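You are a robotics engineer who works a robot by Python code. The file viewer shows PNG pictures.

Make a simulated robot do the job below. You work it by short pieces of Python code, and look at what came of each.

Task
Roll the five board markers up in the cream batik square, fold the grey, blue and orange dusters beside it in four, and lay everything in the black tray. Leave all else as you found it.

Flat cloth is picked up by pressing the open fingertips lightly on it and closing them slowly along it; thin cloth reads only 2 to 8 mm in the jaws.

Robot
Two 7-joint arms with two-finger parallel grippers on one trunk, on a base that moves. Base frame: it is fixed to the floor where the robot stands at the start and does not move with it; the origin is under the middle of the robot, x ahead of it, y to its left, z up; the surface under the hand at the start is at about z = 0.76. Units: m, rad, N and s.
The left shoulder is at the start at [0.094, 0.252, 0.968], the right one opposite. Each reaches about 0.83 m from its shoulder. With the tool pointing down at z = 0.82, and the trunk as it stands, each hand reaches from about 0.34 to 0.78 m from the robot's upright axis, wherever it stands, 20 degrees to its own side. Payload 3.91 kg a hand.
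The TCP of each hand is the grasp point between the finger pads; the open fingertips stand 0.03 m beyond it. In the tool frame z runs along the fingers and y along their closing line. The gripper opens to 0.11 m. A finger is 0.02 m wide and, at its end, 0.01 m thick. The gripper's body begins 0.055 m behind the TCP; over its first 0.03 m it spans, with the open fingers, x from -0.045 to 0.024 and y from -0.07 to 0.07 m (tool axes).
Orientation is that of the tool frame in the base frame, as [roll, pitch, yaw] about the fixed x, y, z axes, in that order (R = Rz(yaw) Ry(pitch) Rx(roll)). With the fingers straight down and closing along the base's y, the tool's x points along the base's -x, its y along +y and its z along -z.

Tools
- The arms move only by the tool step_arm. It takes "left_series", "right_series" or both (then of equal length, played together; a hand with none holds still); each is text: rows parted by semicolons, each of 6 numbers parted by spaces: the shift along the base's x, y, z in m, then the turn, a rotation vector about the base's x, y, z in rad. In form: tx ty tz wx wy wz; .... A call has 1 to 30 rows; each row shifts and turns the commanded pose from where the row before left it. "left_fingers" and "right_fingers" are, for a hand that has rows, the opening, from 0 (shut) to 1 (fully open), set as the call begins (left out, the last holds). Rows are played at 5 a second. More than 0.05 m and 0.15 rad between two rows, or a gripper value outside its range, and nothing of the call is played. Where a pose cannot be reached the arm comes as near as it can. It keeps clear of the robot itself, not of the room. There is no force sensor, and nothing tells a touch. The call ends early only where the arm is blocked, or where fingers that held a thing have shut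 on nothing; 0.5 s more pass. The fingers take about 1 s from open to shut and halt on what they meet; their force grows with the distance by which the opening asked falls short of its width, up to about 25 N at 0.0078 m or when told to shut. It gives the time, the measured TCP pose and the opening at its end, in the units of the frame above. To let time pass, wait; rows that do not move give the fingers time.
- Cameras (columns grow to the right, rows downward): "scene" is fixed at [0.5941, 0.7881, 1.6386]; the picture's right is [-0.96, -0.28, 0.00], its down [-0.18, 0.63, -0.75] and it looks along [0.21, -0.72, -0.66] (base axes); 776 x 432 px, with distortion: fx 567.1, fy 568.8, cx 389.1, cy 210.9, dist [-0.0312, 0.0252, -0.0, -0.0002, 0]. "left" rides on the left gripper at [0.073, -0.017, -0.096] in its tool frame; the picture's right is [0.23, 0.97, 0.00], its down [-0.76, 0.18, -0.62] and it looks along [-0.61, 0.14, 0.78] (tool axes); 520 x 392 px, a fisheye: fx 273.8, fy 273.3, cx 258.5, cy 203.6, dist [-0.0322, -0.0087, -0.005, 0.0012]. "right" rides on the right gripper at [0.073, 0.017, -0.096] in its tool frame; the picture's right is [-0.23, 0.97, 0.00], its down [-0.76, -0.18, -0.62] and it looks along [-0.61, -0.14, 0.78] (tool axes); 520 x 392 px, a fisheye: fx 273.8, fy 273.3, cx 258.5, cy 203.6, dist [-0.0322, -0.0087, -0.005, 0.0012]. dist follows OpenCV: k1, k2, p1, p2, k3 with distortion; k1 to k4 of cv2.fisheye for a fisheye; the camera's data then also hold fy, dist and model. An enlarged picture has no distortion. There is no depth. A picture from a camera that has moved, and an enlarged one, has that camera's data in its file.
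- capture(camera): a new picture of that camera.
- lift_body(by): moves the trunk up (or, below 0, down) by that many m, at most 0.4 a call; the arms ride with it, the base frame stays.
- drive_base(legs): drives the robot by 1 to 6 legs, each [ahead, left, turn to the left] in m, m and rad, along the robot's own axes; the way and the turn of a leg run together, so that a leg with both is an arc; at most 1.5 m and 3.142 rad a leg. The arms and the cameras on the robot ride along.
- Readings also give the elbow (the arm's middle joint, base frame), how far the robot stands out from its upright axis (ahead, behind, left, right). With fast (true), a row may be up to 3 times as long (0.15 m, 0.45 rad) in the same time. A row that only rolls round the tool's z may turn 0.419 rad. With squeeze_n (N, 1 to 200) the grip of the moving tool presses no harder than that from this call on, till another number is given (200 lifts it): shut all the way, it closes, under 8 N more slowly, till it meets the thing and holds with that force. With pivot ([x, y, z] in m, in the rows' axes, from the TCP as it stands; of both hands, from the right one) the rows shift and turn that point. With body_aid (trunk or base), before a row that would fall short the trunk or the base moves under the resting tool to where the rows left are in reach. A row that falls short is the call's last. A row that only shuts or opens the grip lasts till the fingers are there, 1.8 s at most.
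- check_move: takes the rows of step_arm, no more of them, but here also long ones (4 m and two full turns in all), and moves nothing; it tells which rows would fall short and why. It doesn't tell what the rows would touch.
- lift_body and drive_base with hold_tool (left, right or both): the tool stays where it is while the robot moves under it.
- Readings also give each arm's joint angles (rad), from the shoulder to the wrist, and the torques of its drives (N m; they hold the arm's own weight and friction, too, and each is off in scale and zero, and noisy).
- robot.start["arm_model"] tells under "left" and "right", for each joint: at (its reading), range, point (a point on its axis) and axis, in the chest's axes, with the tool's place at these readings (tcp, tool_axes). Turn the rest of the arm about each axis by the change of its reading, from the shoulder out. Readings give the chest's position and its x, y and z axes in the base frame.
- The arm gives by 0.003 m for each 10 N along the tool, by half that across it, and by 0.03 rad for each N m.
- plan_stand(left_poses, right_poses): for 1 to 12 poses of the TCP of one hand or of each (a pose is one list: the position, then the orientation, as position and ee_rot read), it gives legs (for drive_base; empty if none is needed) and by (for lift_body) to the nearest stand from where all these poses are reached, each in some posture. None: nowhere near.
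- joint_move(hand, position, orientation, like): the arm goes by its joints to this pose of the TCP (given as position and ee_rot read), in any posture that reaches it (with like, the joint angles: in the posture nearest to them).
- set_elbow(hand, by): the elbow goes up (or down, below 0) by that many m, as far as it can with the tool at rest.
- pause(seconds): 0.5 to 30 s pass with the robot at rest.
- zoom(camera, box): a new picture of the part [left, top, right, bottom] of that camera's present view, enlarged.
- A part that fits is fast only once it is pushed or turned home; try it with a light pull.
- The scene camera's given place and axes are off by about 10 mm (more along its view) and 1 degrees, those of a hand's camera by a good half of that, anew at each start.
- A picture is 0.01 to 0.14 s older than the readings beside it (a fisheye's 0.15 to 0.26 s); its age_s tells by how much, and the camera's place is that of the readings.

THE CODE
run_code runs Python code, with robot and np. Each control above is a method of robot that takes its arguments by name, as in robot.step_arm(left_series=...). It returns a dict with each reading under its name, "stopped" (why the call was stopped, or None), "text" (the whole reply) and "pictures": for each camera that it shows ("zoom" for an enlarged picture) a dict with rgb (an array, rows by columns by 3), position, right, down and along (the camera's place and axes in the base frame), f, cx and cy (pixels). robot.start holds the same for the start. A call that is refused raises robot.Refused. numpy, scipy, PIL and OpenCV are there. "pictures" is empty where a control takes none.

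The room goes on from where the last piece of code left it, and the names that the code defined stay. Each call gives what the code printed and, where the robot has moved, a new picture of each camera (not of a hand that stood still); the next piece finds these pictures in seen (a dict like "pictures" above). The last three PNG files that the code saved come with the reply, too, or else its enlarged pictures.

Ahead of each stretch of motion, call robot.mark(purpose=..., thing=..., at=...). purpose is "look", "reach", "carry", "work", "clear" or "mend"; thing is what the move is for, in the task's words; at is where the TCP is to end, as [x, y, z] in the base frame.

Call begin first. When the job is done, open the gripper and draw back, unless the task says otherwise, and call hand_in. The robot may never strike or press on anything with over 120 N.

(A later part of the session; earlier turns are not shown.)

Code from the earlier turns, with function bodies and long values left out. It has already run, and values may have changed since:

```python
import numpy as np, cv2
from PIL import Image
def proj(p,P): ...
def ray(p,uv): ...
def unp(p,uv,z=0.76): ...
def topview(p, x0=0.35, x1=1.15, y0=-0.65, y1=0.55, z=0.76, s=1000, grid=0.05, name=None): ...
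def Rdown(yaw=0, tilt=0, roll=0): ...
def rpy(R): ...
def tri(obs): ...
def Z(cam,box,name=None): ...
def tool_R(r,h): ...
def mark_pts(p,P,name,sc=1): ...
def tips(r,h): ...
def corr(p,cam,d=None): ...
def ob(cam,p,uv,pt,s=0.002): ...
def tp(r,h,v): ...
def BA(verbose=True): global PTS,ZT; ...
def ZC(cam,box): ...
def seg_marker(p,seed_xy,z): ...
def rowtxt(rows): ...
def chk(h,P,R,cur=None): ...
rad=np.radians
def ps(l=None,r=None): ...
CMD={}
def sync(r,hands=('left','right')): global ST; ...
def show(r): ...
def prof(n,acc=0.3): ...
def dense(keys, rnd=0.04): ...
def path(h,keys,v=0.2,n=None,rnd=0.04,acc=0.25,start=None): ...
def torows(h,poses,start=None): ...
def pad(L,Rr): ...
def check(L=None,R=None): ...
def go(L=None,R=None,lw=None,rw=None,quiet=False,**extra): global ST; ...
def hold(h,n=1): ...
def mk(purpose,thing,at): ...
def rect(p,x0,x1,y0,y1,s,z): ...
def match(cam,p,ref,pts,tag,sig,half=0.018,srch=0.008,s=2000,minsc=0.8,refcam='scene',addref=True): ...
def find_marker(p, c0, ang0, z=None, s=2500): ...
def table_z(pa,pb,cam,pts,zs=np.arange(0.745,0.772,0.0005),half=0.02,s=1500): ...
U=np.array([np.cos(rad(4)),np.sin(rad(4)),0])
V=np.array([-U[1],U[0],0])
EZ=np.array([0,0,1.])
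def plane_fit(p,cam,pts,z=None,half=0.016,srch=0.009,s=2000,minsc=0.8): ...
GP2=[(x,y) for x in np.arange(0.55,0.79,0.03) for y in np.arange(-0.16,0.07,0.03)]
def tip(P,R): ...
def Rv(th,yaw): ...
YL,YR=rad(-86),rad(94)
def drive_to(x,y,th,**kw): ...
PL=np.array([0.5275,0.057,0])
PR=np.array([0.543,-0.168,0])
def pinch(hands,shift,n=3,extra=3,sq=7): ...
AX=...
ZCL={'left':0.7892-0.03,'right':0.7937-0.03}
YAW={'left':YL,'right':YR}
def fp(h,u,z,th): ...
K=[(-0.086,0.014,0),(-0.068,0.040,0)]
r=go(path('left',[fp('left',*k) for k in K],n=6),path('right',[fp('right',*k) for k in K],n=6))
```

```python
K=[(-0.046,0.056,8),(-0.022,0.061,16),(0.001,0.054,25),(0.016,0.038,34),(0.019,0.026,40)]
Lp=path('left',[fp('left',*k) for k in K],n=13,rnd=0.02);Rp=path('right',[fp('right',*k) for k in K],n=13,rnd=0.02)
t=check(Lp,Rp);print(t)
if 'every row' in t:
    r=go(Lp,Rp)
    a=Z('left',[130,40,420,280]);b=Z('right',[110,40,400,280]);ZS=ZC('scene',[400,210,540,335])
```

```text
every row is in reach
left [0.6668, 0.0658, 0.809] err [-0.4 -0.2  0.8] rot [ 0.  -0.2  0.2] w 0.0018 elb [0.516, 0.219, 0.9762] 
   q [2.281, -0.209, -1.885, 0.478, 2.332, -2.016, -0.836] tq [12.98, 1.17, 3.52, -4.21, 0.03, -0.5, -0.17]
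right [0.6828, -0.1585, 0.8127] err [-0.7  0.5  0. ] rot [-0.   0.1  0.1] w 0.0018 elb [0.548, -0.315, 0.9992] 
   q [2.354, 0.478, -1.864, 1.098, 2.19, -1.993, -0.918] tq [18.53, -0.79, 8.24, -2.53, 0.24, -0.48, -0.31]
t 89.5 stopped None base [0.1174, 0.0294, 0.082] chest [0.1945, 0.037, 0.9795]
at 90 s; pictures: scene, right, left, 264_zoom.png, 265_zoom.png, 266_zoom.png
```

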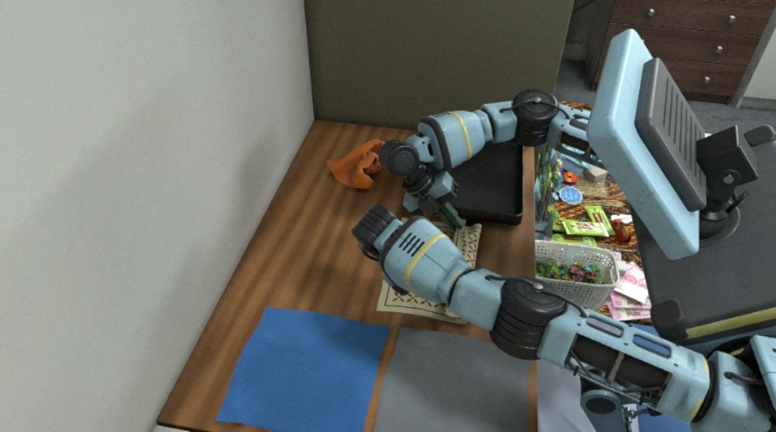

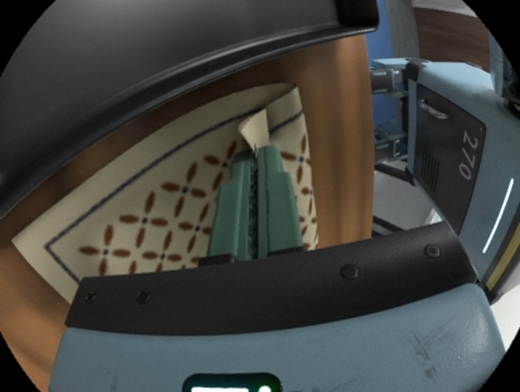

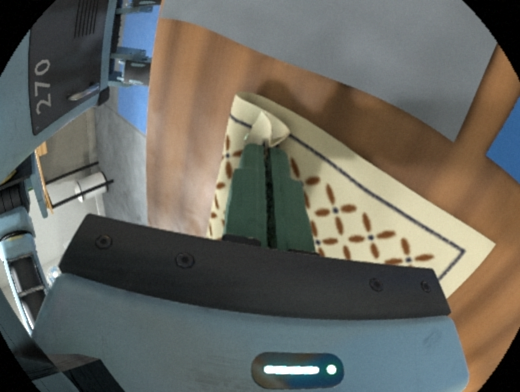

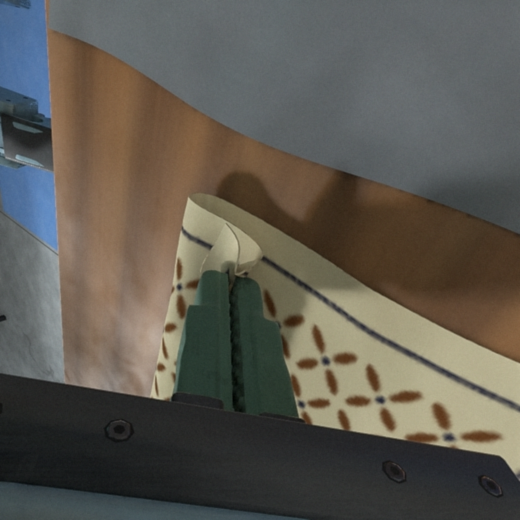

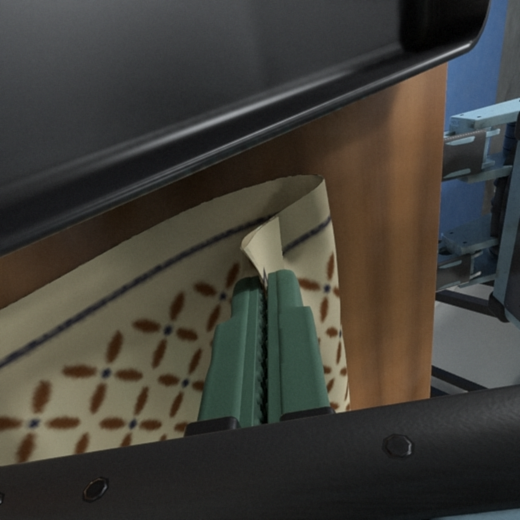

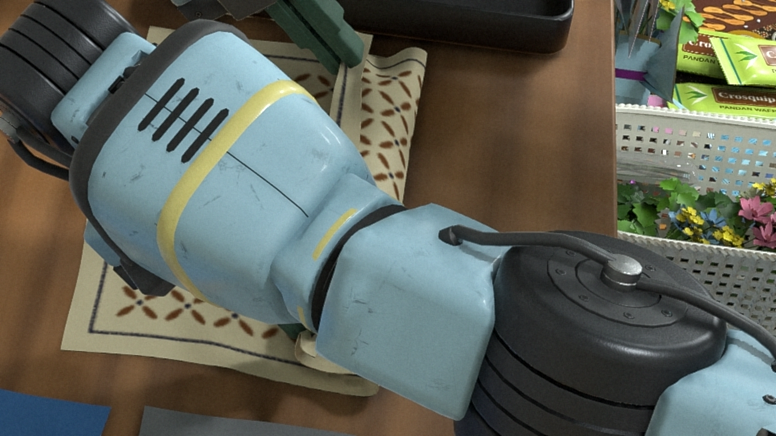

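```python
r=go(hold('left',2),hold('right',2),lw=0.014,rw=0.014,squeeze_n=200,quiet=True);print(r['left_width'],r['right_width'])
mk('clear','cream batik square',fp('right',0.07,0.06,0)[0])
K=[(0.034,0.040,30),(0.075,0.065,0)]
Lp=path('left',[fp('left',*k) for k in K],n=8,rnd=0.02);Rp=path('right',[fp('right',*k) for k in K],n=8,rnd=0.02)
t=check(Lp,Rp);print(t)
if 'every row' in t:
    r=go(Lp,Rp)
    a=Z('left',[100,40,400,280]);b=Z('right',[130,40,430,280]);ZS=ZC('scene',[400,210,540,335])
```

```text
0.0138 0.0138
every row is in reach
left [0.7039, 0.069, 0.8545] err [0.1 0.5 0.3] rot [ 0.2  0.1 -0.2] w 0.0138 elb [0.5029, 0.2991, 1.0819] 
   q [2.616, 0.037, -1.96, 1.18, 2.079, -1.407, -0.564] tq [12.36, 2.01, 7.09, -5.92, 0.08, -0.03, -0.14]
right [0.7198, -0.1564, 0.8583] err [-0.4  0.1 -0.4] rot [ 0.1  0.  -0.1] w 0.0138 elb [0.506, -0.38, 1.057] 
   q [2.597, 0.686, -1.873, 1.557, 1.857, -1.513, -0.74] tq [16.09, -2.7, 10.55, -3.08, 0.1, 0.11, -0.31]
t 92.4 stopped None base [0.1174, 0.0294, 0.082] chest [0.195, 0.0369, 0.9778]
at 92 s; pictures: scene, right, left, 271_zoom.png, 272_zoom.png, 273_zoom.png
```

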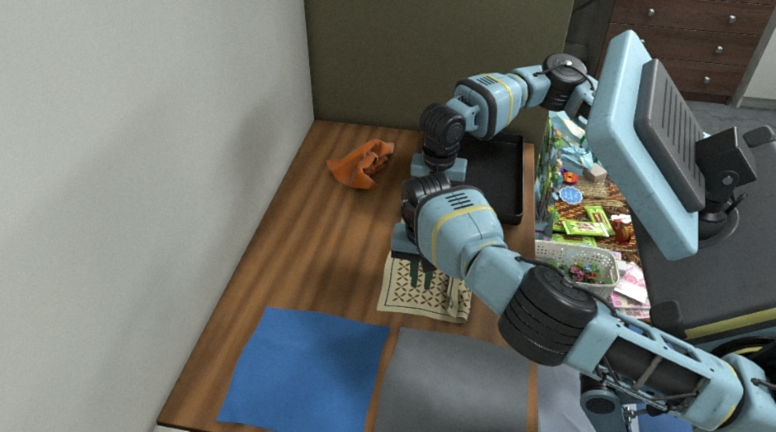

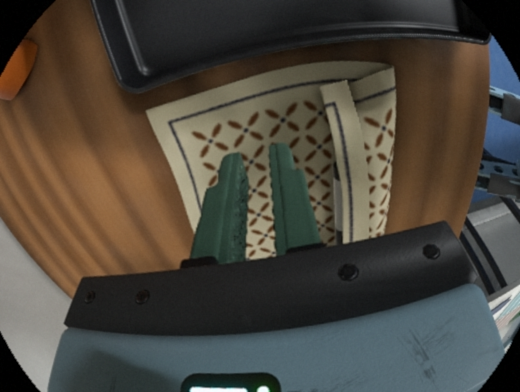

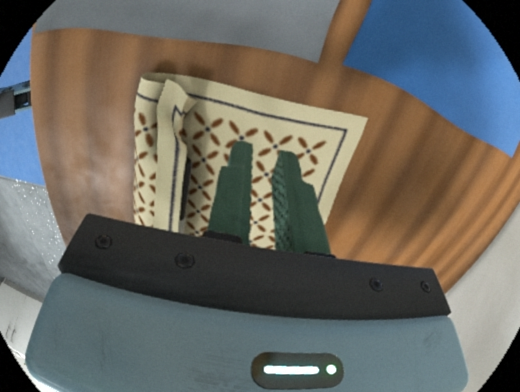

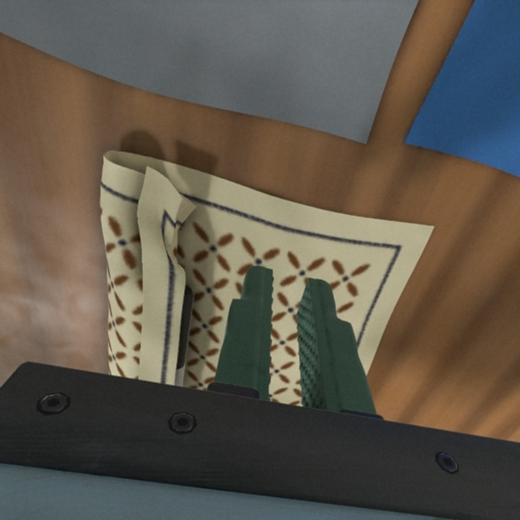

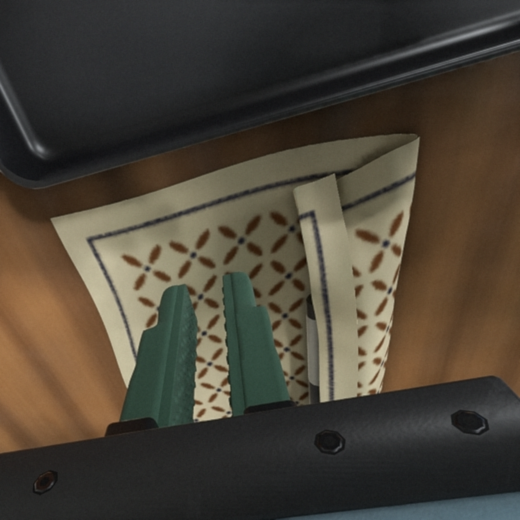

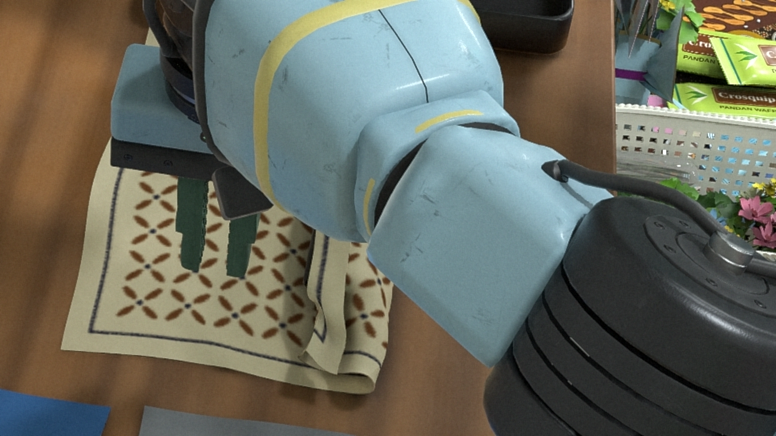

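```python
a=ZC('left',[120,55,240,235]);b=ZC('right',[300,50,420,245]);ZS=ZC('scene',[425,270,490,335])
```

```text
at 92 s; pictures: 275_zoom.png, 276_zoom.png, 277_zoom.png
```

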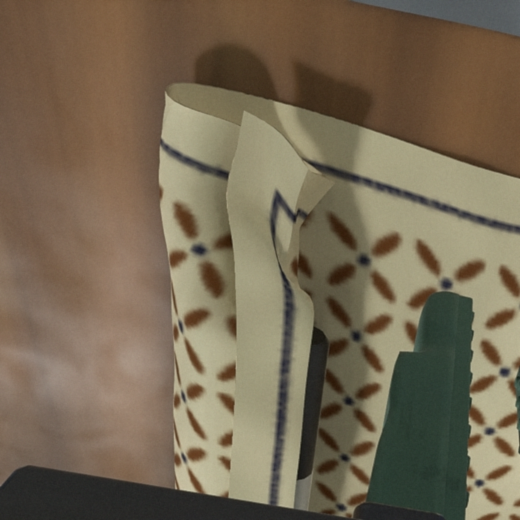

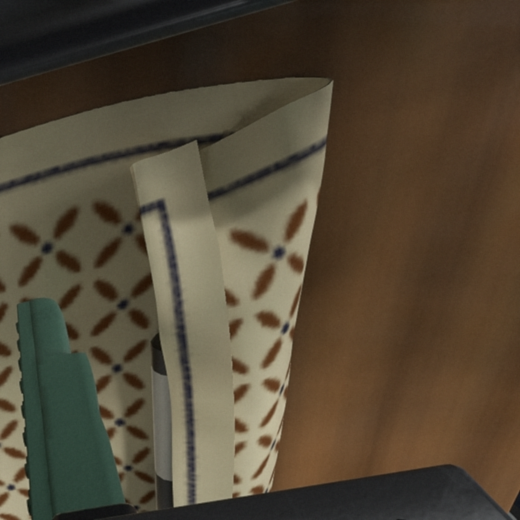

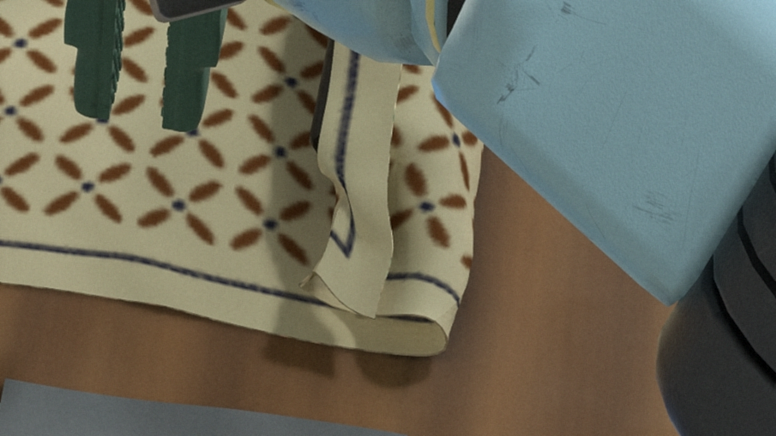

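```python
def uvz(P,ref=np.array([0.6395,-0.05,0.7584])): d=np.array(P)-ref;return np.array([d@U,d@V,d[2]]).round(4)
for n,ul,us in [('corner',(244,111),(374,317)),('border',(277,192),(347,255)),('foldtip',(334,181),(303,286)),('dot',(198,250),(427,206)),('dot2',(181,326),(456,139)),('base dot',(364,260),(270,224)),('near fold',(166,94),(446,340)),('blk',(318,328),(316,148))]:
    X,e=tri([(a,ul),(ZS,us)]);print(n,X,e,uvz(X))
topview(b,0.58,0.70,-0.22,-0.02,z=0.762+0.036,s=4000,grid=0.01,name='b.png')
topview(a,0.58,0.70,-0.10,0.10,z=0.753+0.036,s=4000,grid=0.01,name='a.png')
```

```text
corner [0.6299 0.0868 0.7759] [0.0009, 0.0009] [-0.      0.1371  0.0175]
border [0.6412 0.0705 0.7807] [0.0008, 0.0008] [0.0101 0.1201 0.0223]
foldtip [0.6529 0.072  0.7642] [0.0005, 0.0005] [0.0219 0.1208 0.0058]
dot [0.6218 0.0487 0.7839] [0.0006, 0.0006] [-0.0108  0.0997  0.0255]
dot2 [0.6178 0.0231 0.7861] [0.0002, 0.0002] [-0.0165  0.0744  0.0277]
base dot [0.6662 0.0509 0.764 ] [0.0011, 0.0011] [0.0337 0.0988 0.0056]
near fold [0.6084 0.0834 0.7692] [0.0015, 0.0015] [-0.0217  0.1352  0.0108]
blk [0.6575 0.0322 0.7805] [0.0008, 0.0008] [0.0237 0.0807 0.0221]
at 92 s; pictures: b.png, a.png
```

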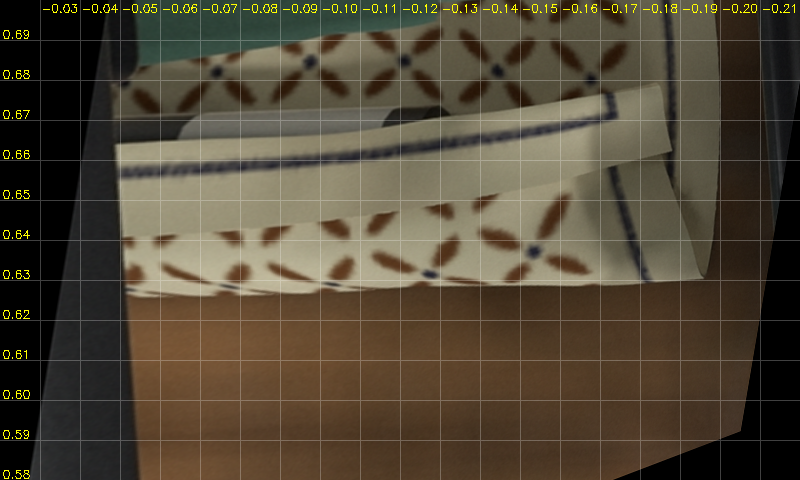

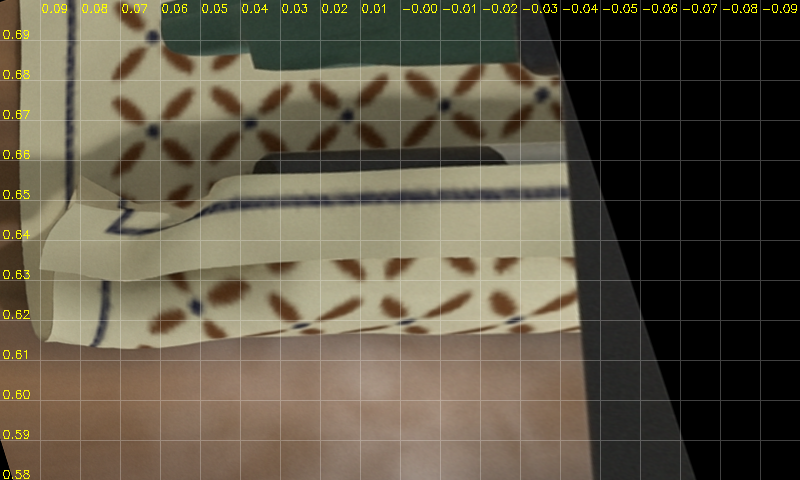

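```python
def fpv(h,u,v,z,th=0): return tip(AX[h]+U*u+V*v+EZ*(ZCL[h]+z),Rv(rad(th),YAW[h]))
mk('mend','cream batik square',fpv('right',0.05,0,0.008)[0])
o={'left':(-0.0165,-0.003),'right':(-0.011,-0.002)}
P={h:path(h,[fpv(h,o[h][0],o[h][1],0.055),fpv(h,o[h][0],o[h][1],0.012)],n=8,rnd=0.025) for h in o}
t=check(P['left'],P['right']);print(t)
r=go(P['left'],P['right'],lw=0,rw=0,quiet=True)
a0=Z('left',[130,40,420,280]);b0=Z('right',[110,40,400,280])
P={h:path(h,[fpv(h,0.02,o[h][1],0.011),fpv(h,0.052,o[h][1],0.007),fpv(h,0.085,o[h][1],0.04)],n=10,rnd=0.015) for h in o}
r=go(P['left'],P['right'])
a=Z('left',[100,40,400,280]);b=Z('right',[130,40,430,280]);ZS=ZC('scene',[400,210,540,335])
Image.fromarray(np.hstack([a0['rgb'],b0['rgb']])).save('a.png');Image.fromarray(np.hstack([a['rgb'],b['rgb']])).save('b.png');Image.fromarray(ZS['rgb']).save('c.png')
```

```text
every row is in reach
left [0.7134, 0.0664, 0.8297] err [-0.6  0.2  0.5] rot [ 0.2  0.2 -0.2] w 0.0 elb [0.5111, 0.295, 1.0589] 
   q [2.532, 0.021, -1.932, 1.131, 2.005, -1.405, -0.571] tq [12.45, 1.3, 6.58, -5.25, 0.05, 0.03, -0.13]
right [0.7297, -0.1578, 0.8331] err [-0.6 -0.  -0.6] rot [ 0.1  0.  -0. ] w 0.0 elb [0.5121, -0.377, 1.043] 
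   q [2.529, 0.677, -1.868, 1.524, 1.813, -1.482, -0.757] tq [16.44, -3.32, 10.33, -3.23, 0.13, 0.07, -0.4]
t 96.8 stopped None base [0.1174, 0.0294, 0.082] chest [0.1943, 0.0367, 0.9805]
at 97 s; pictures: scene, right, left, a.png, b.png, c.png
```

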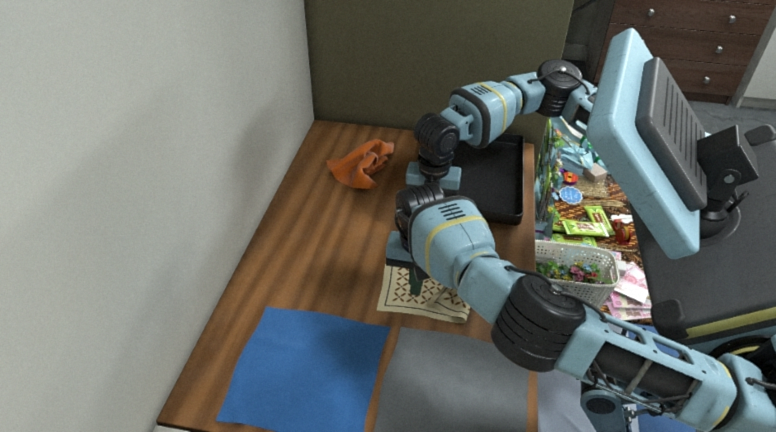

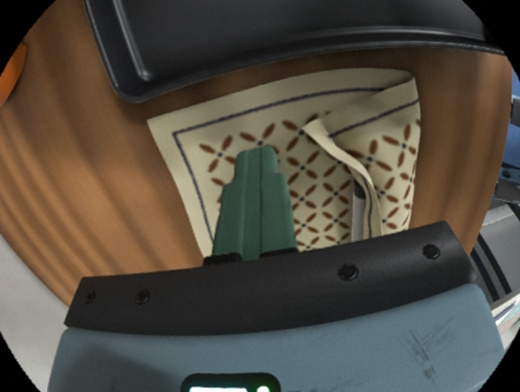

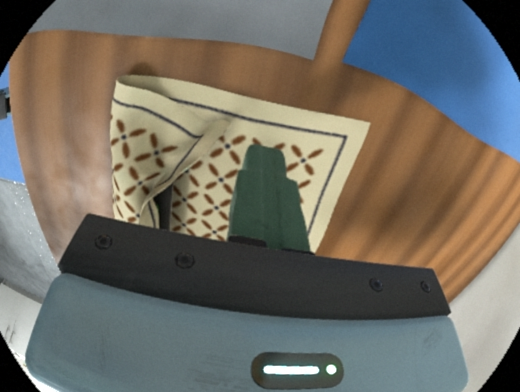

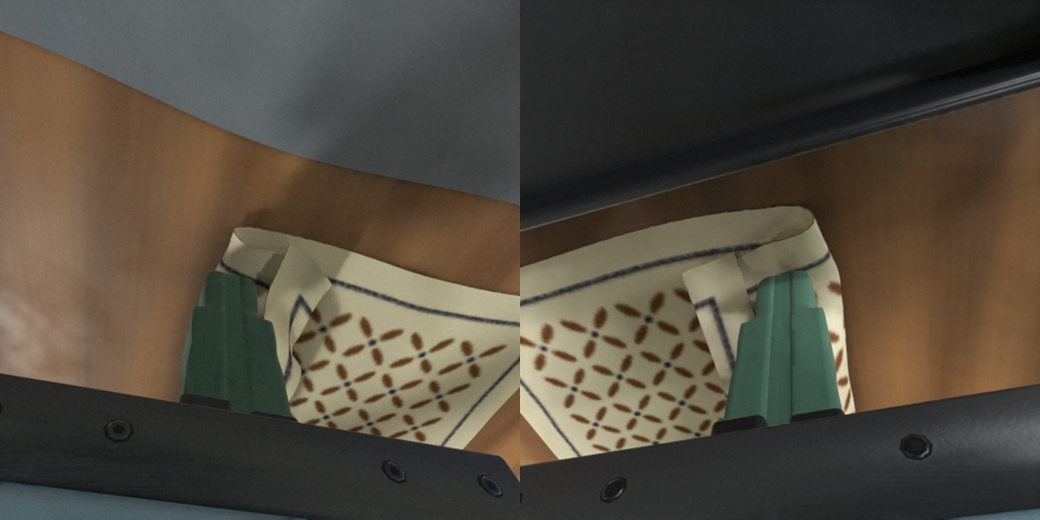

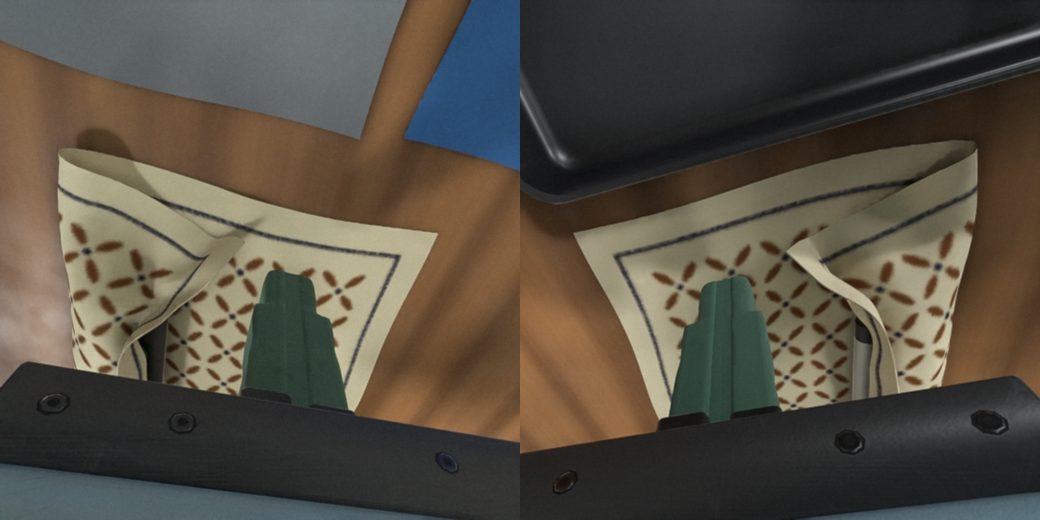

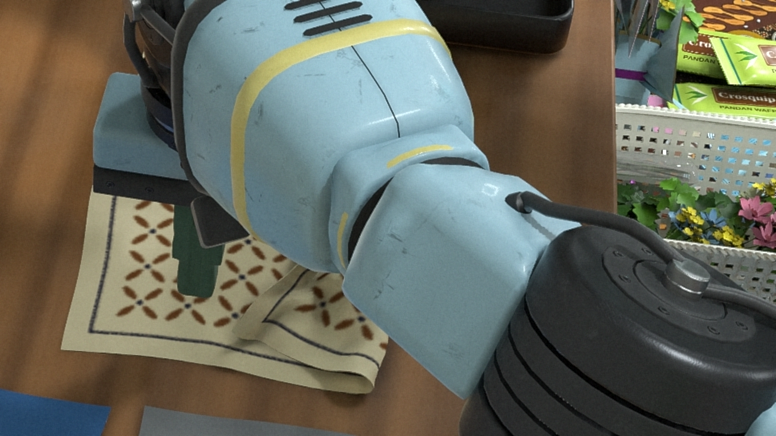

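```python
a=ZC('left',[100,70,250,235]);b=ZC('right',[285,70,435,245]);ZS=ZC('scene',[420,275,480,330])
```

```text
at 97 s; pictures: 287_zoom.png, 288_zoom.png, 289_zoom.png
```

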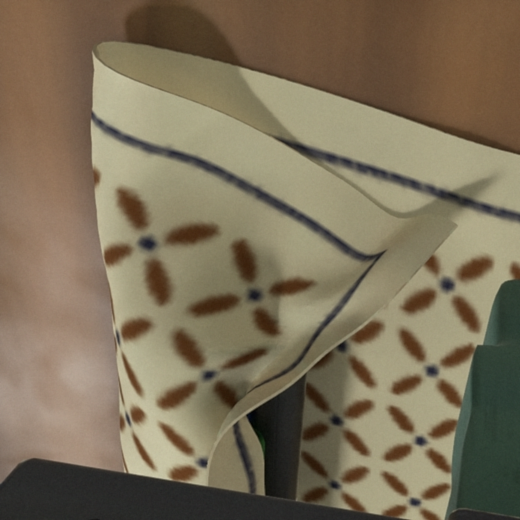

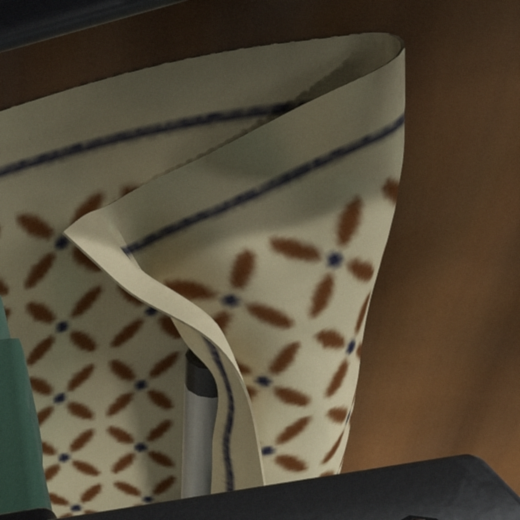

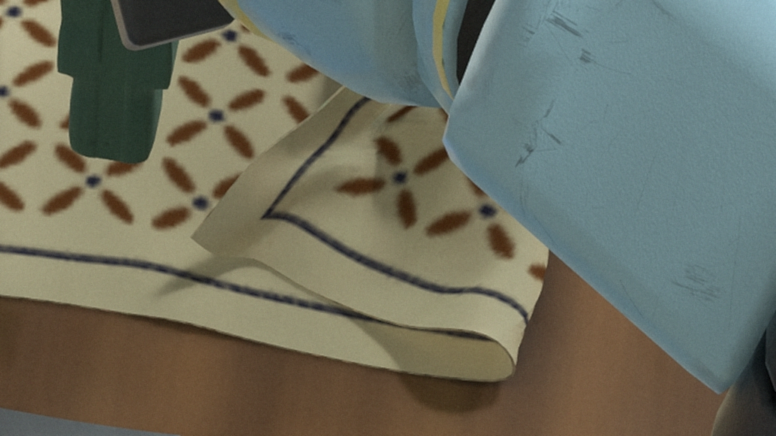

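```python
vm=0.105
mk('mend','cream batik square',fpv('right',0.05,vm,0.015)[0])
Rp=path('right',[fpv('right',0.03,0.04,0.075),fpv('right',-0.024,vm-0.01,0.066),fpv('right',-0.024,vm,0.0365)],n=10,rnd=0.02)
Rp+=path('right',[fpv('right',0.022,vm,0.036),fpv('right',0.042,vm,0.027),fpv('right',0.052,vm,0.012)],n=8,rnd=0.01,start=Rp[-1])
Rp+=path('right',[fpv('right',0.075,vm-0.01,0.025),fpv('right',0.135,0.012,0.035)],n=7,rnd=0.03,start=Rp[-1])
Lp=path('left',[fpv('left',0.13,0.008,0.035)],n=6)
t=check(Lp,Rp);print(t)
if 'every row' in t:
    r=go(Lp,Rp,lw=0.024)
    a=Z('left',[20,40,380,280]);b=Z('right',[150,40,500,280]);ZS=ZC('scene',[400,210,540,335])
```

```text
every row is in reach
left [0.7574, 0.0805, 0.8243] err [-0.7  0.2  0.1] rot [-0.2  0.1 -0.2] w 0.0239 elb [0.516, 0.2731, 1.035] 
   q [2.457, -0.045, -1.916, 0.86, 1.984, -1.463, -0.745] tq [13.16, 1.89, 5.28, -5.15, -0.01, 0.08, -0.17]
right [0.779, -0.1411, 0.8288] err [-0.2 -0.8  0.1] rot [ 0.2  0.  -0. ] w 0.0 elb [0.5359, -0.332, 1.0329] 
   q [2.468, 0.531, -1.847, 1.244, 1.82, -1.496, -0.881] tq [18.12, -2.73, 9.75, -3.11, 0.15, -0.01, -0.33]
t 102.3 stopped None base [0.1174, 0.0294, 0.082] chest [0.1943, 0.0371, 0.9805]
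at 102 s; pictures: scene, right, left, 292_zoom.png, 293_zoom.png, 294_zoom.png
```

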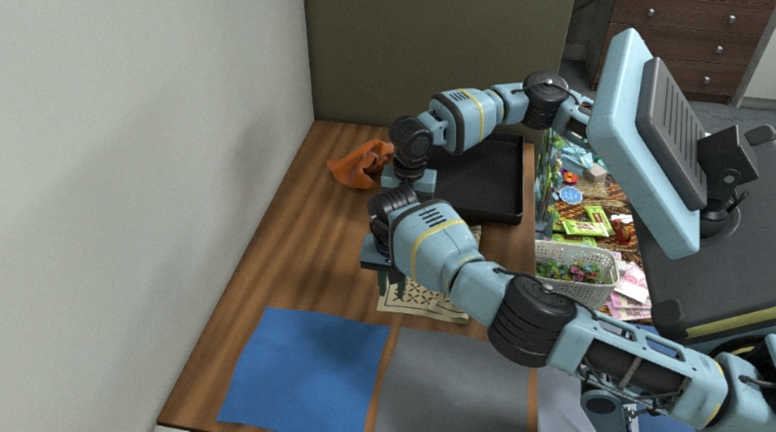

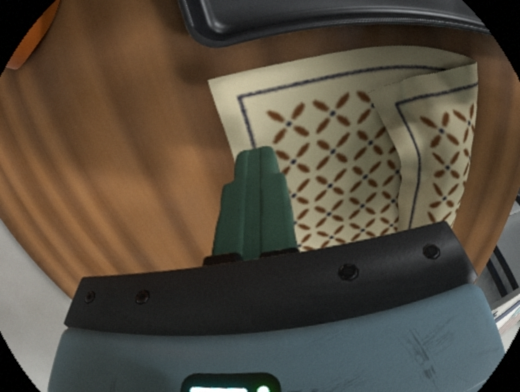

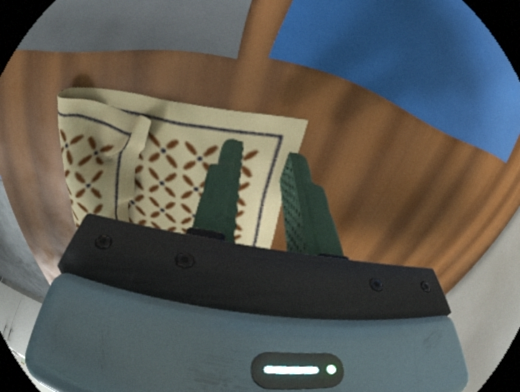

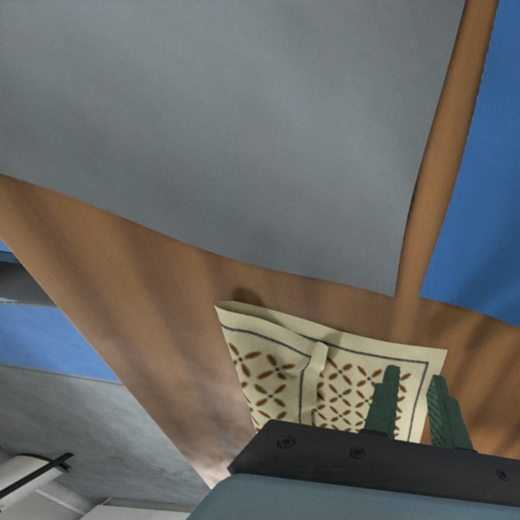

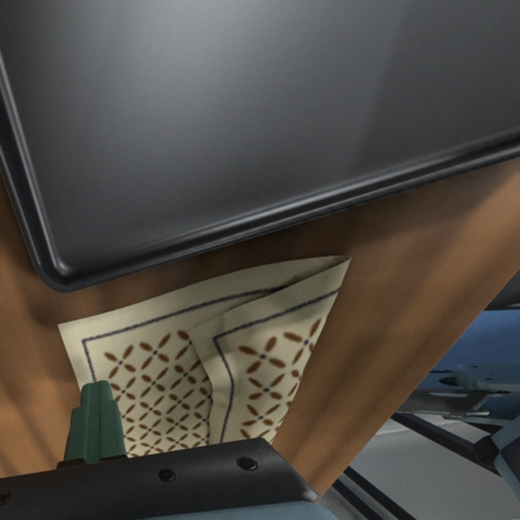

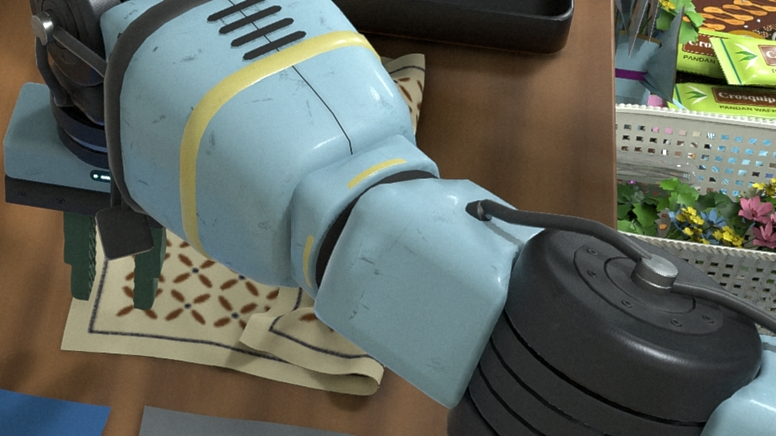

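```python
GP3=[(x,y) for x in np.arange(0.70,0.79,0.02) for y in np.arange(-0.16,0.08,0.02)]
print(plane_fit(seen['right'],'right',GP3,minsc=0.7),plane_fit(seen['left'],'left',GP3,minsc=0.7))
a=ZC('left',[50,60,330,250]);b=ZC('right',[190,30,490,260])
topview(a,0.58,0.82,-0.06,0.12,z=0.754,s=3000,grid=0.01,name='a.png');topview(b,0.58,0.82,-0.21,-0.03,z=0.762,s=3000,grid=0.01,name='b.png')
```

```text
{'n': 23, 'inl': 22, 'z': np.float64(0.759), 'rot': np.float64(0.49), 'off': array([-0.0059,  0.0031])} {'n': 11, 'inl': 11, 'z': np.float64(0.755), 'rot': np.float64(-0.03), 'off': array([-0.0074, -0.001 ])}
at 102 s; pictures: a.png, b.png
```

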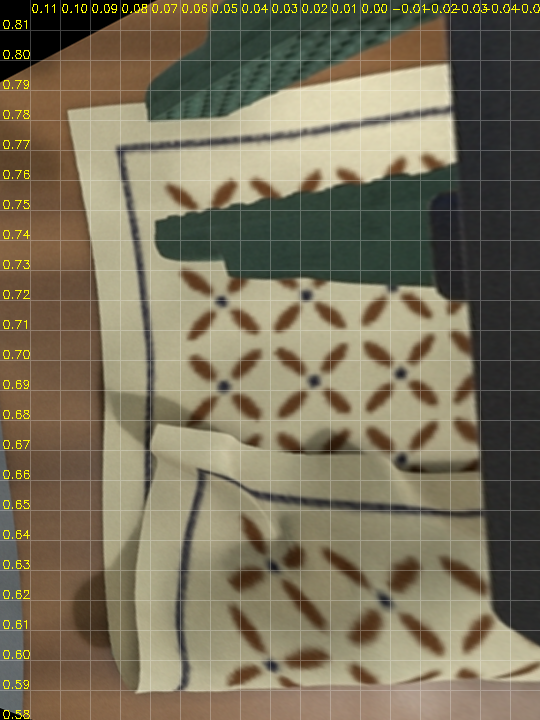

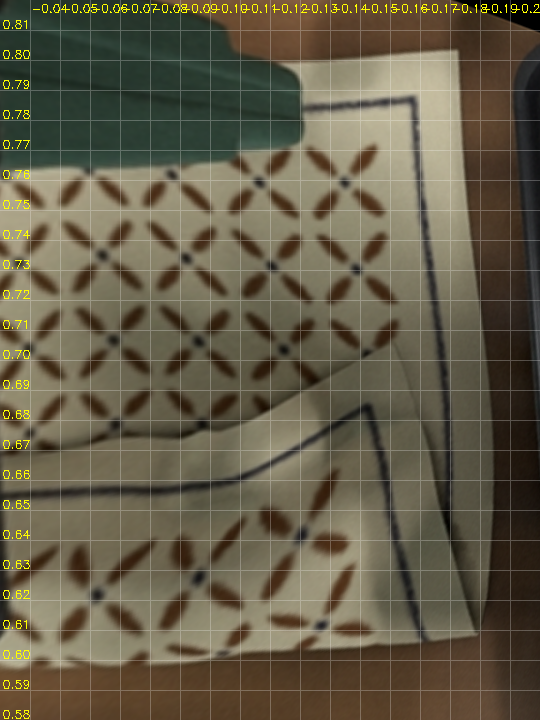

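```python
PL=np.array([0.7728,0.070,0]);PR=np.array([0.7895,-0.157,0])
mk('reach','cream batik square',PR+EZ*0.793)
r=go(path('left',[(PL+EZ*0.805,Rv(0,YL)),(PL+EZ*0.7885,Rv(0,YL))],n=5,rnd=0.01),path('right',[(PR+EZ*0.81,Rv(0,YR)),(PR+EZ*0.7925,Rv(0,YR))],n=5,rnd=0.01),lw=0.024,rw=0.024)
a=Z('left',[190,80,350,220]);b=Z('right',[180,80,340,220])
```

```text
left [0.7717, 0.0703, 0.7898] err [-1.1  0.3  1.3] rot [-0.2  0.  -0.2] w 0.0239 elb [0.519, 0.245, 1.005] 
   q [2.367, -0.131, -1.918, 0.691, 1.948, -1.452, -0.813] tq [13.26, 1.81, 5.0, -4.47, -0.01, 0.0, -0.08]
right [0.7884, -0.1571, 0.7962] err [-1.1 -0.1  3.7] rot [ 0.2  0.  -0. ] w 0.0239 elb [0.538, -0.336, 1.014] 
   q [2.405, 0.543, -1.847, 1.208, 1.784, -1.456, -0.929] tq [15.42, -2.47, 7.25, -2.67, 0.21, 0.13, -0.34]
t 103.7 stopped None base [0.1174, 0.0294, 0.082] chest [0.1935, 0.0369, 0.9805]
at 104 s; pictures: scene, right, left, 299_zoom.png, 300_zoom.png
```

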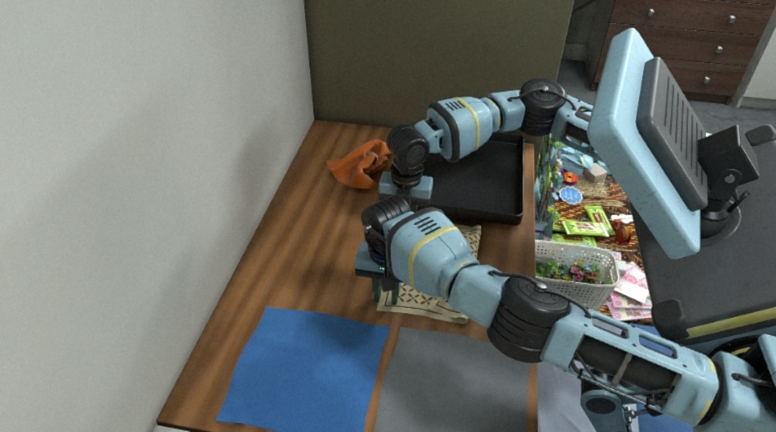

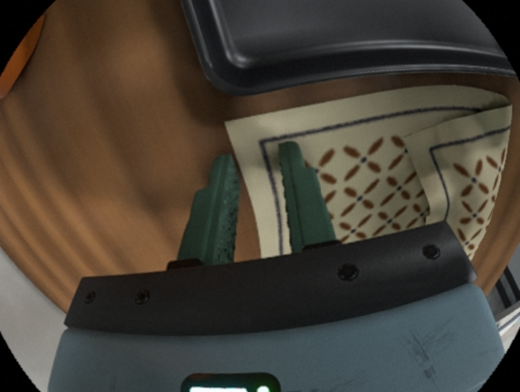

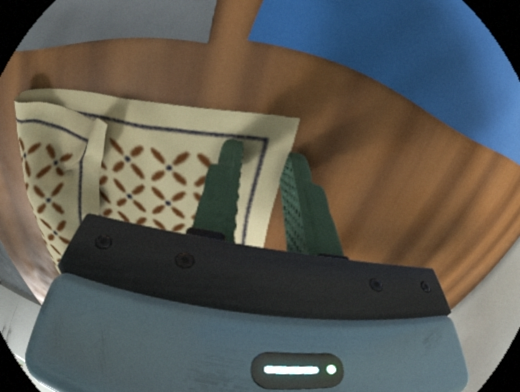

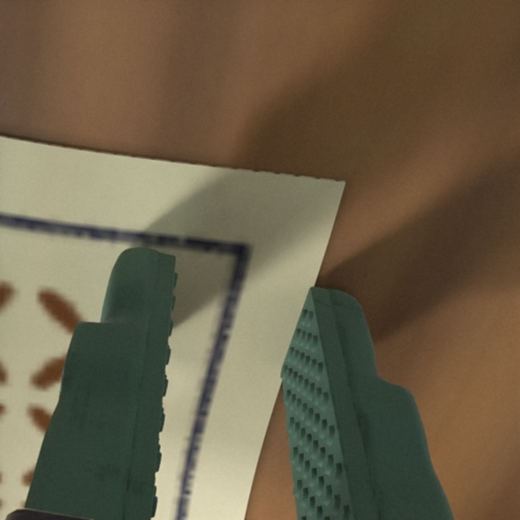

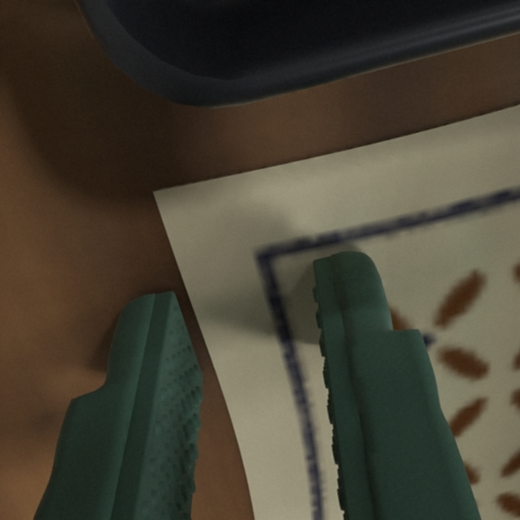

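```python
mk('work','cream batik square',fp('right',-0.04,0.01,-35)[0])
P={}
for h,zz in(('left',0.788),('right',0.7942)):
    p,R=CMD[h];p=np.array([p[0],p[1],zz]);P[h]=[(p-U*0.010*min(1,(i+1)/4),R) for i in range(7)]
r=go(P['left'],P['right'],lw=0,rw=0,squeeze_n=7)
a=Z('left',[200,90,330,200]);b=Z('right',[190,90,320,200])
```

```text
left [0.7622, 0.0692, 0.7896] err [-0.6 -0.1  1.6] rot [-0.2 -0.1 -0.1] w 0.0 elb [0.5189, 0.257, 1.0151] 
   q [2.405, -0.096, -1.962, 0.798, 1.991, -1.41, -0.759] tq [11.47, 1.75, 4.43, -3.77, 0.0, 0.06, -0.12]
right [0.7791, -0.1574, 0.7963] err [-0.4  0.3  2.1] rot [ 0.2 -0.1 -0.1] w 0.0018 elb [0.5338, -0.3429, 1.0198] 
   q [2.435, 0.567, -1.881, 1.271, 1.801, -1.435, -0.897] tq [16.69, -2.13, 8.68, -2.75, 0.17, 0.08, -0.32]
t 105.2 stopped None base [0.1174, 0.0294, 0.082] chest [0.1941, 0.0371, 0.9797]
at 105 s; pictures: scene, right, left, 303_zoom.png, 304_zoom.png
```

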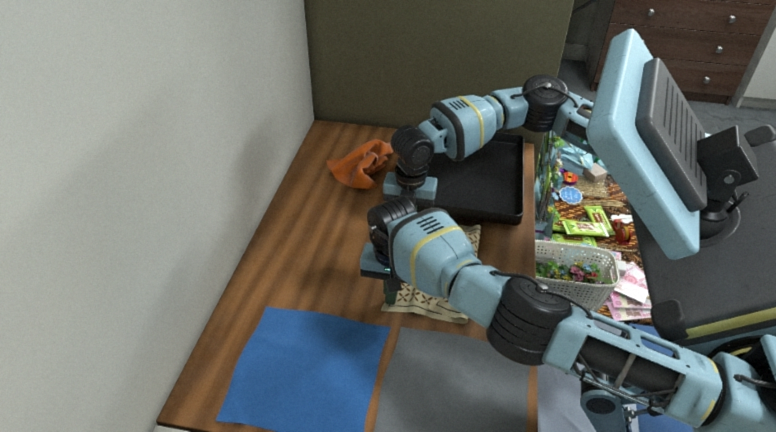

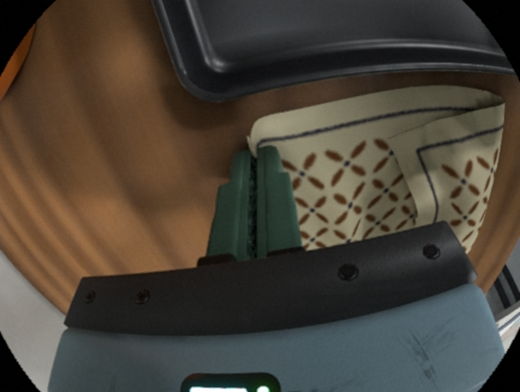

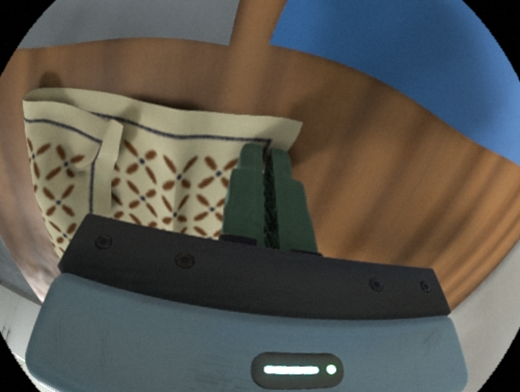

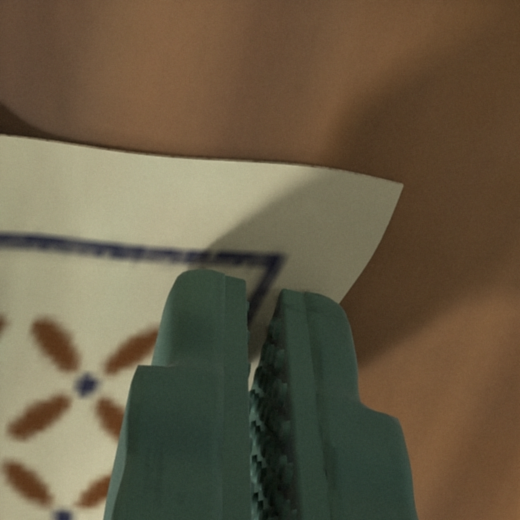

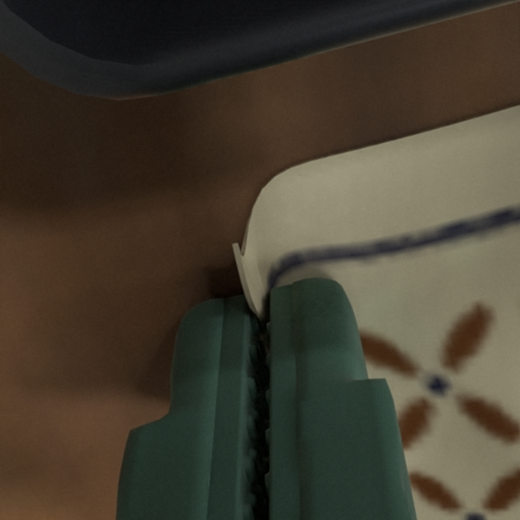

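```python
mk('mend','cream batik square',[0.774,0.07,0.787])
p,R=CMD['left']
r=go(L=path('left',[(p+U*0.011,R),(p+U*0.011+EZ*0.012,R)],n=5,rnd=0.002),quiet=True)
r=go(L=hold('left',2),lw=0.028,squeeze_n=200)
a=ZC('left',[150,60,350,220]);topview(a,0.68,0.82,0.0,0.12,z=0.755,s=4000,grid=0.01,name='a.png')
```

```text
left [0.7734, 0.0702, 0.8003] err [-0.4  0.1  0.3] rot [-0.2 -0.  -0.1] w 0.0281 elb [0.5181, 0.242, 1.011] 
   q [2.395, -0.14, -1.943, 0.675, 1.988, -1.459, -0.824] tq [13.53, 1.76, 4.33, -5.29, -0.08, 0.17, -0.04]
right [0.7791, -0.1575, 0.7963] err [-0.4  0.2  2.1] rot [ 0.2 -0.1 -0.1] w 0.0018 elb [0.5338, -0.3429, 1.0198] 
   q [2.435, 0.567, -1.881, 1.271, 1.801, -1.435, -0.897] tq [16.74, -2.25, 8.39, -2.85, 0.12, 0.2, -0.33]
t 108.2 stopped None base [0.1174, 0.0294, 0.082] chest [0.1943, 0.0371, 0.9796]
at 108 s; pictures: scene, left, a.png
```

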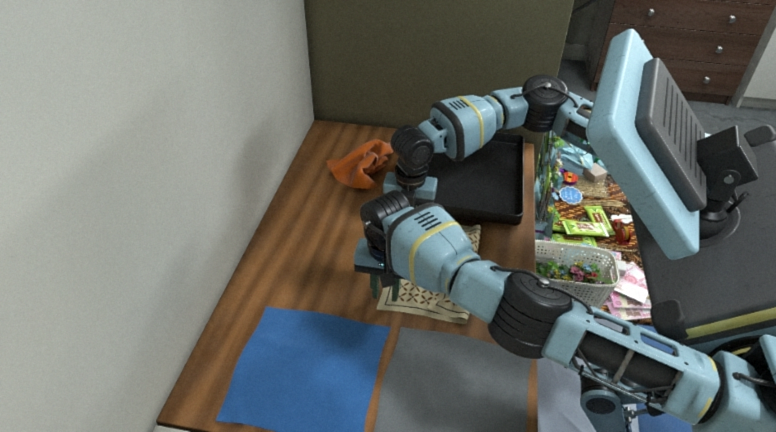

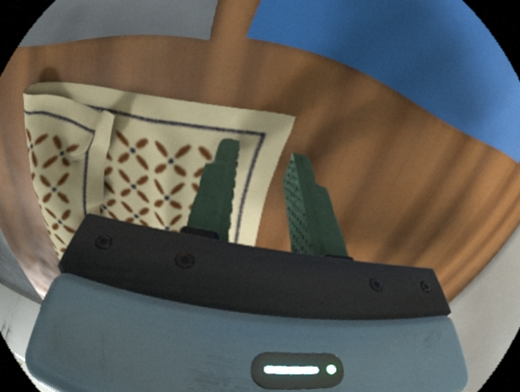

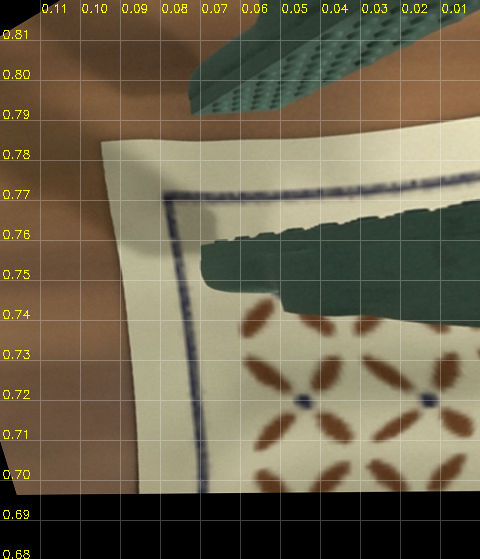

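```python
p,R=CMD['left'];p=np.array([0.7738,0.069,0.7862])
r=go(L=path('left',[(p,R)],n=3),quiet=True);print(r['left_position'])
r=go(L=[(p-U*0.012*min(1,(i+1)/5),R) for i in range(7)],lw=0,squeeze_n=7)
a=Z('left',[200,90,330,200])
```

```text
[0.7738, 0.07, 0.7897]
left [0.7616, 0.0681, 0.7894] err [-0.2 -0.1  3.2] rot [ 0.2 -0.1  0. ] w 0.0021 elb [0.5191, 0.2549, 1.0119] 
   q [2.396, -0.101, -1.941, 0.791, 1.963, -1.426, -0.752] tq [11.5, 1.81, 4.26, -4.18, 0.08, 0.15, -0.03]
right [0.779, -0.1575, 0.7963] err [-0.5  0.2  2.1] rot [ 0.2 -0.2 -0.1] w 0.0018 elb [0.5338, -0.3429, 1.0198] 
   q [2.435, 0.567, -1.881, 1.271, 1.801, -1.435, -0.897] tq [17.02, -2.16, 8.48, -2.79, 0.26, 0.01, -0.3]
t 110.5 stopped None base [0.1173, 0.0294, 0.082] chest [0.1939, 0.0371, 0.9797]
at 111 s; pictures: scene, left, 312_zoom.png
```

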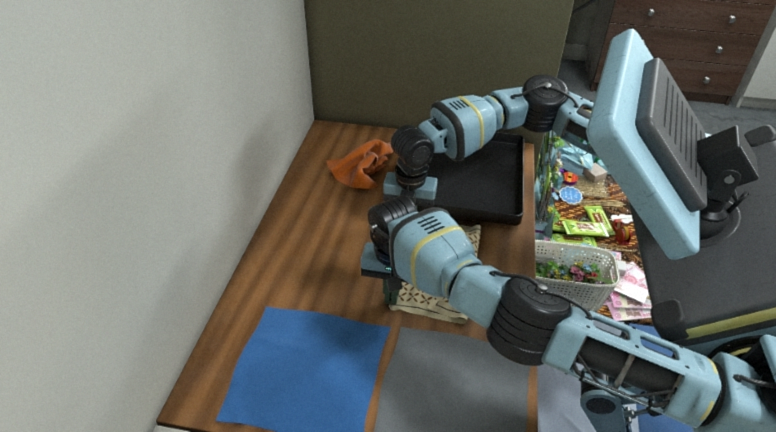

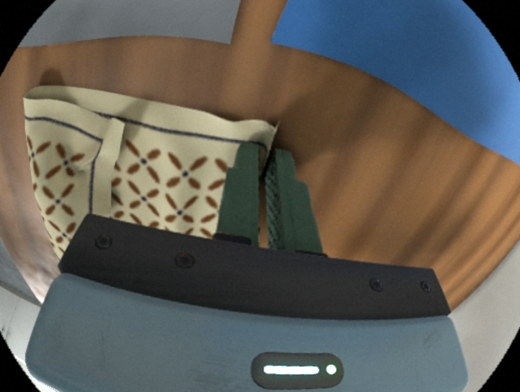

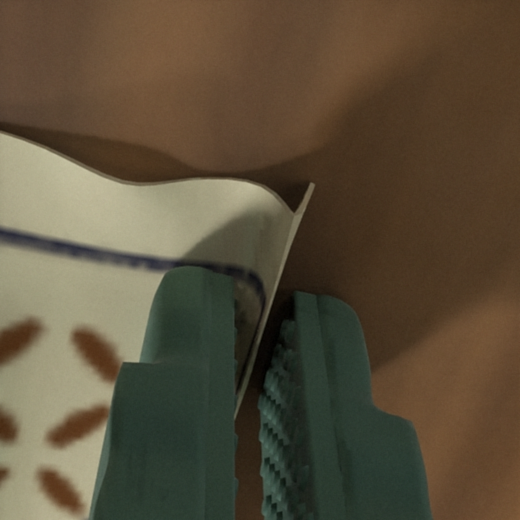

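```python
mk('work','cream batik square',fp('right',-0.048,0.008,-24)[0])
r=go(hold('left',1),hold('right',1),lw=0,rw=0,squeeze_n=15,quiet=True);print(r['left_width'],r['right_width'])
for h in AX: print(h,(CMD[h][0]-AX[h])@U,(CMD[h][0]-AX[h])@V)
K=[(0.127,0.025,0),(0.10,0.072,-4),(0.06,0.098,-8),(0.02,0.104,-12)]
K2=[(-0.022,0.09,-17),(-0.05,0.058,-21),(-0.055,0.03,-24),(-0.048,0.010,-24)]
P={h:path(h,[fp(h,*k) for k in K+K2],n=22,rnd=0.02) for h in AX}
t=check(P['left'],P['right']);print(t)
if 'every row' in t:
    r=go(P['left'],P['right'])
    a=Z('left',[130,40,420,280]);b=Z('right',[110,40,400,280]);ZS=ZC('scene',[400,210,540,335])
```

```text
0.0018 0.0018
left 0.1328349107374616 -0.004413924746930906
right 0.1341366889120536 -0.005367542218731921
every row is in reach
left [0.5689, 0.0594, 0.7967] err [-0.1  0.3  0.1] rot [-0.   0.2  0.1] w 0.0021 elb [0.5042, 0.3471, 1.066] 
   q [2.546, 0.183, -1.852, 2.053, 1.346, -1.347, 0.326] tq [9.18, 2.33, 7.21, -4.12, -0.54, -0.06, -0.2]
right [0.5839, -0.1657, 0.8009] err [-1.4  0.2 -0.2] rot [ 0.2  0.1 -0.2] w 0.0018 elb [0.4401, -0.4709, 1.005] 
   q [2.45, 1.051, -1.798, 2.433, 1.206, -1.396, -0.129] tq [10.69, -2.94, 8.81, -1.71, -0.14, 0.08, -0.3]
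t 115.5 stopped None base [0.1174, 0.0294, 0.082] chest [0.1942, 0.0369, 0.9807]
at 116 s; pictures: scene, right, left, 317_zoom.png, 318_zoom.png, 319_zoom.png
```

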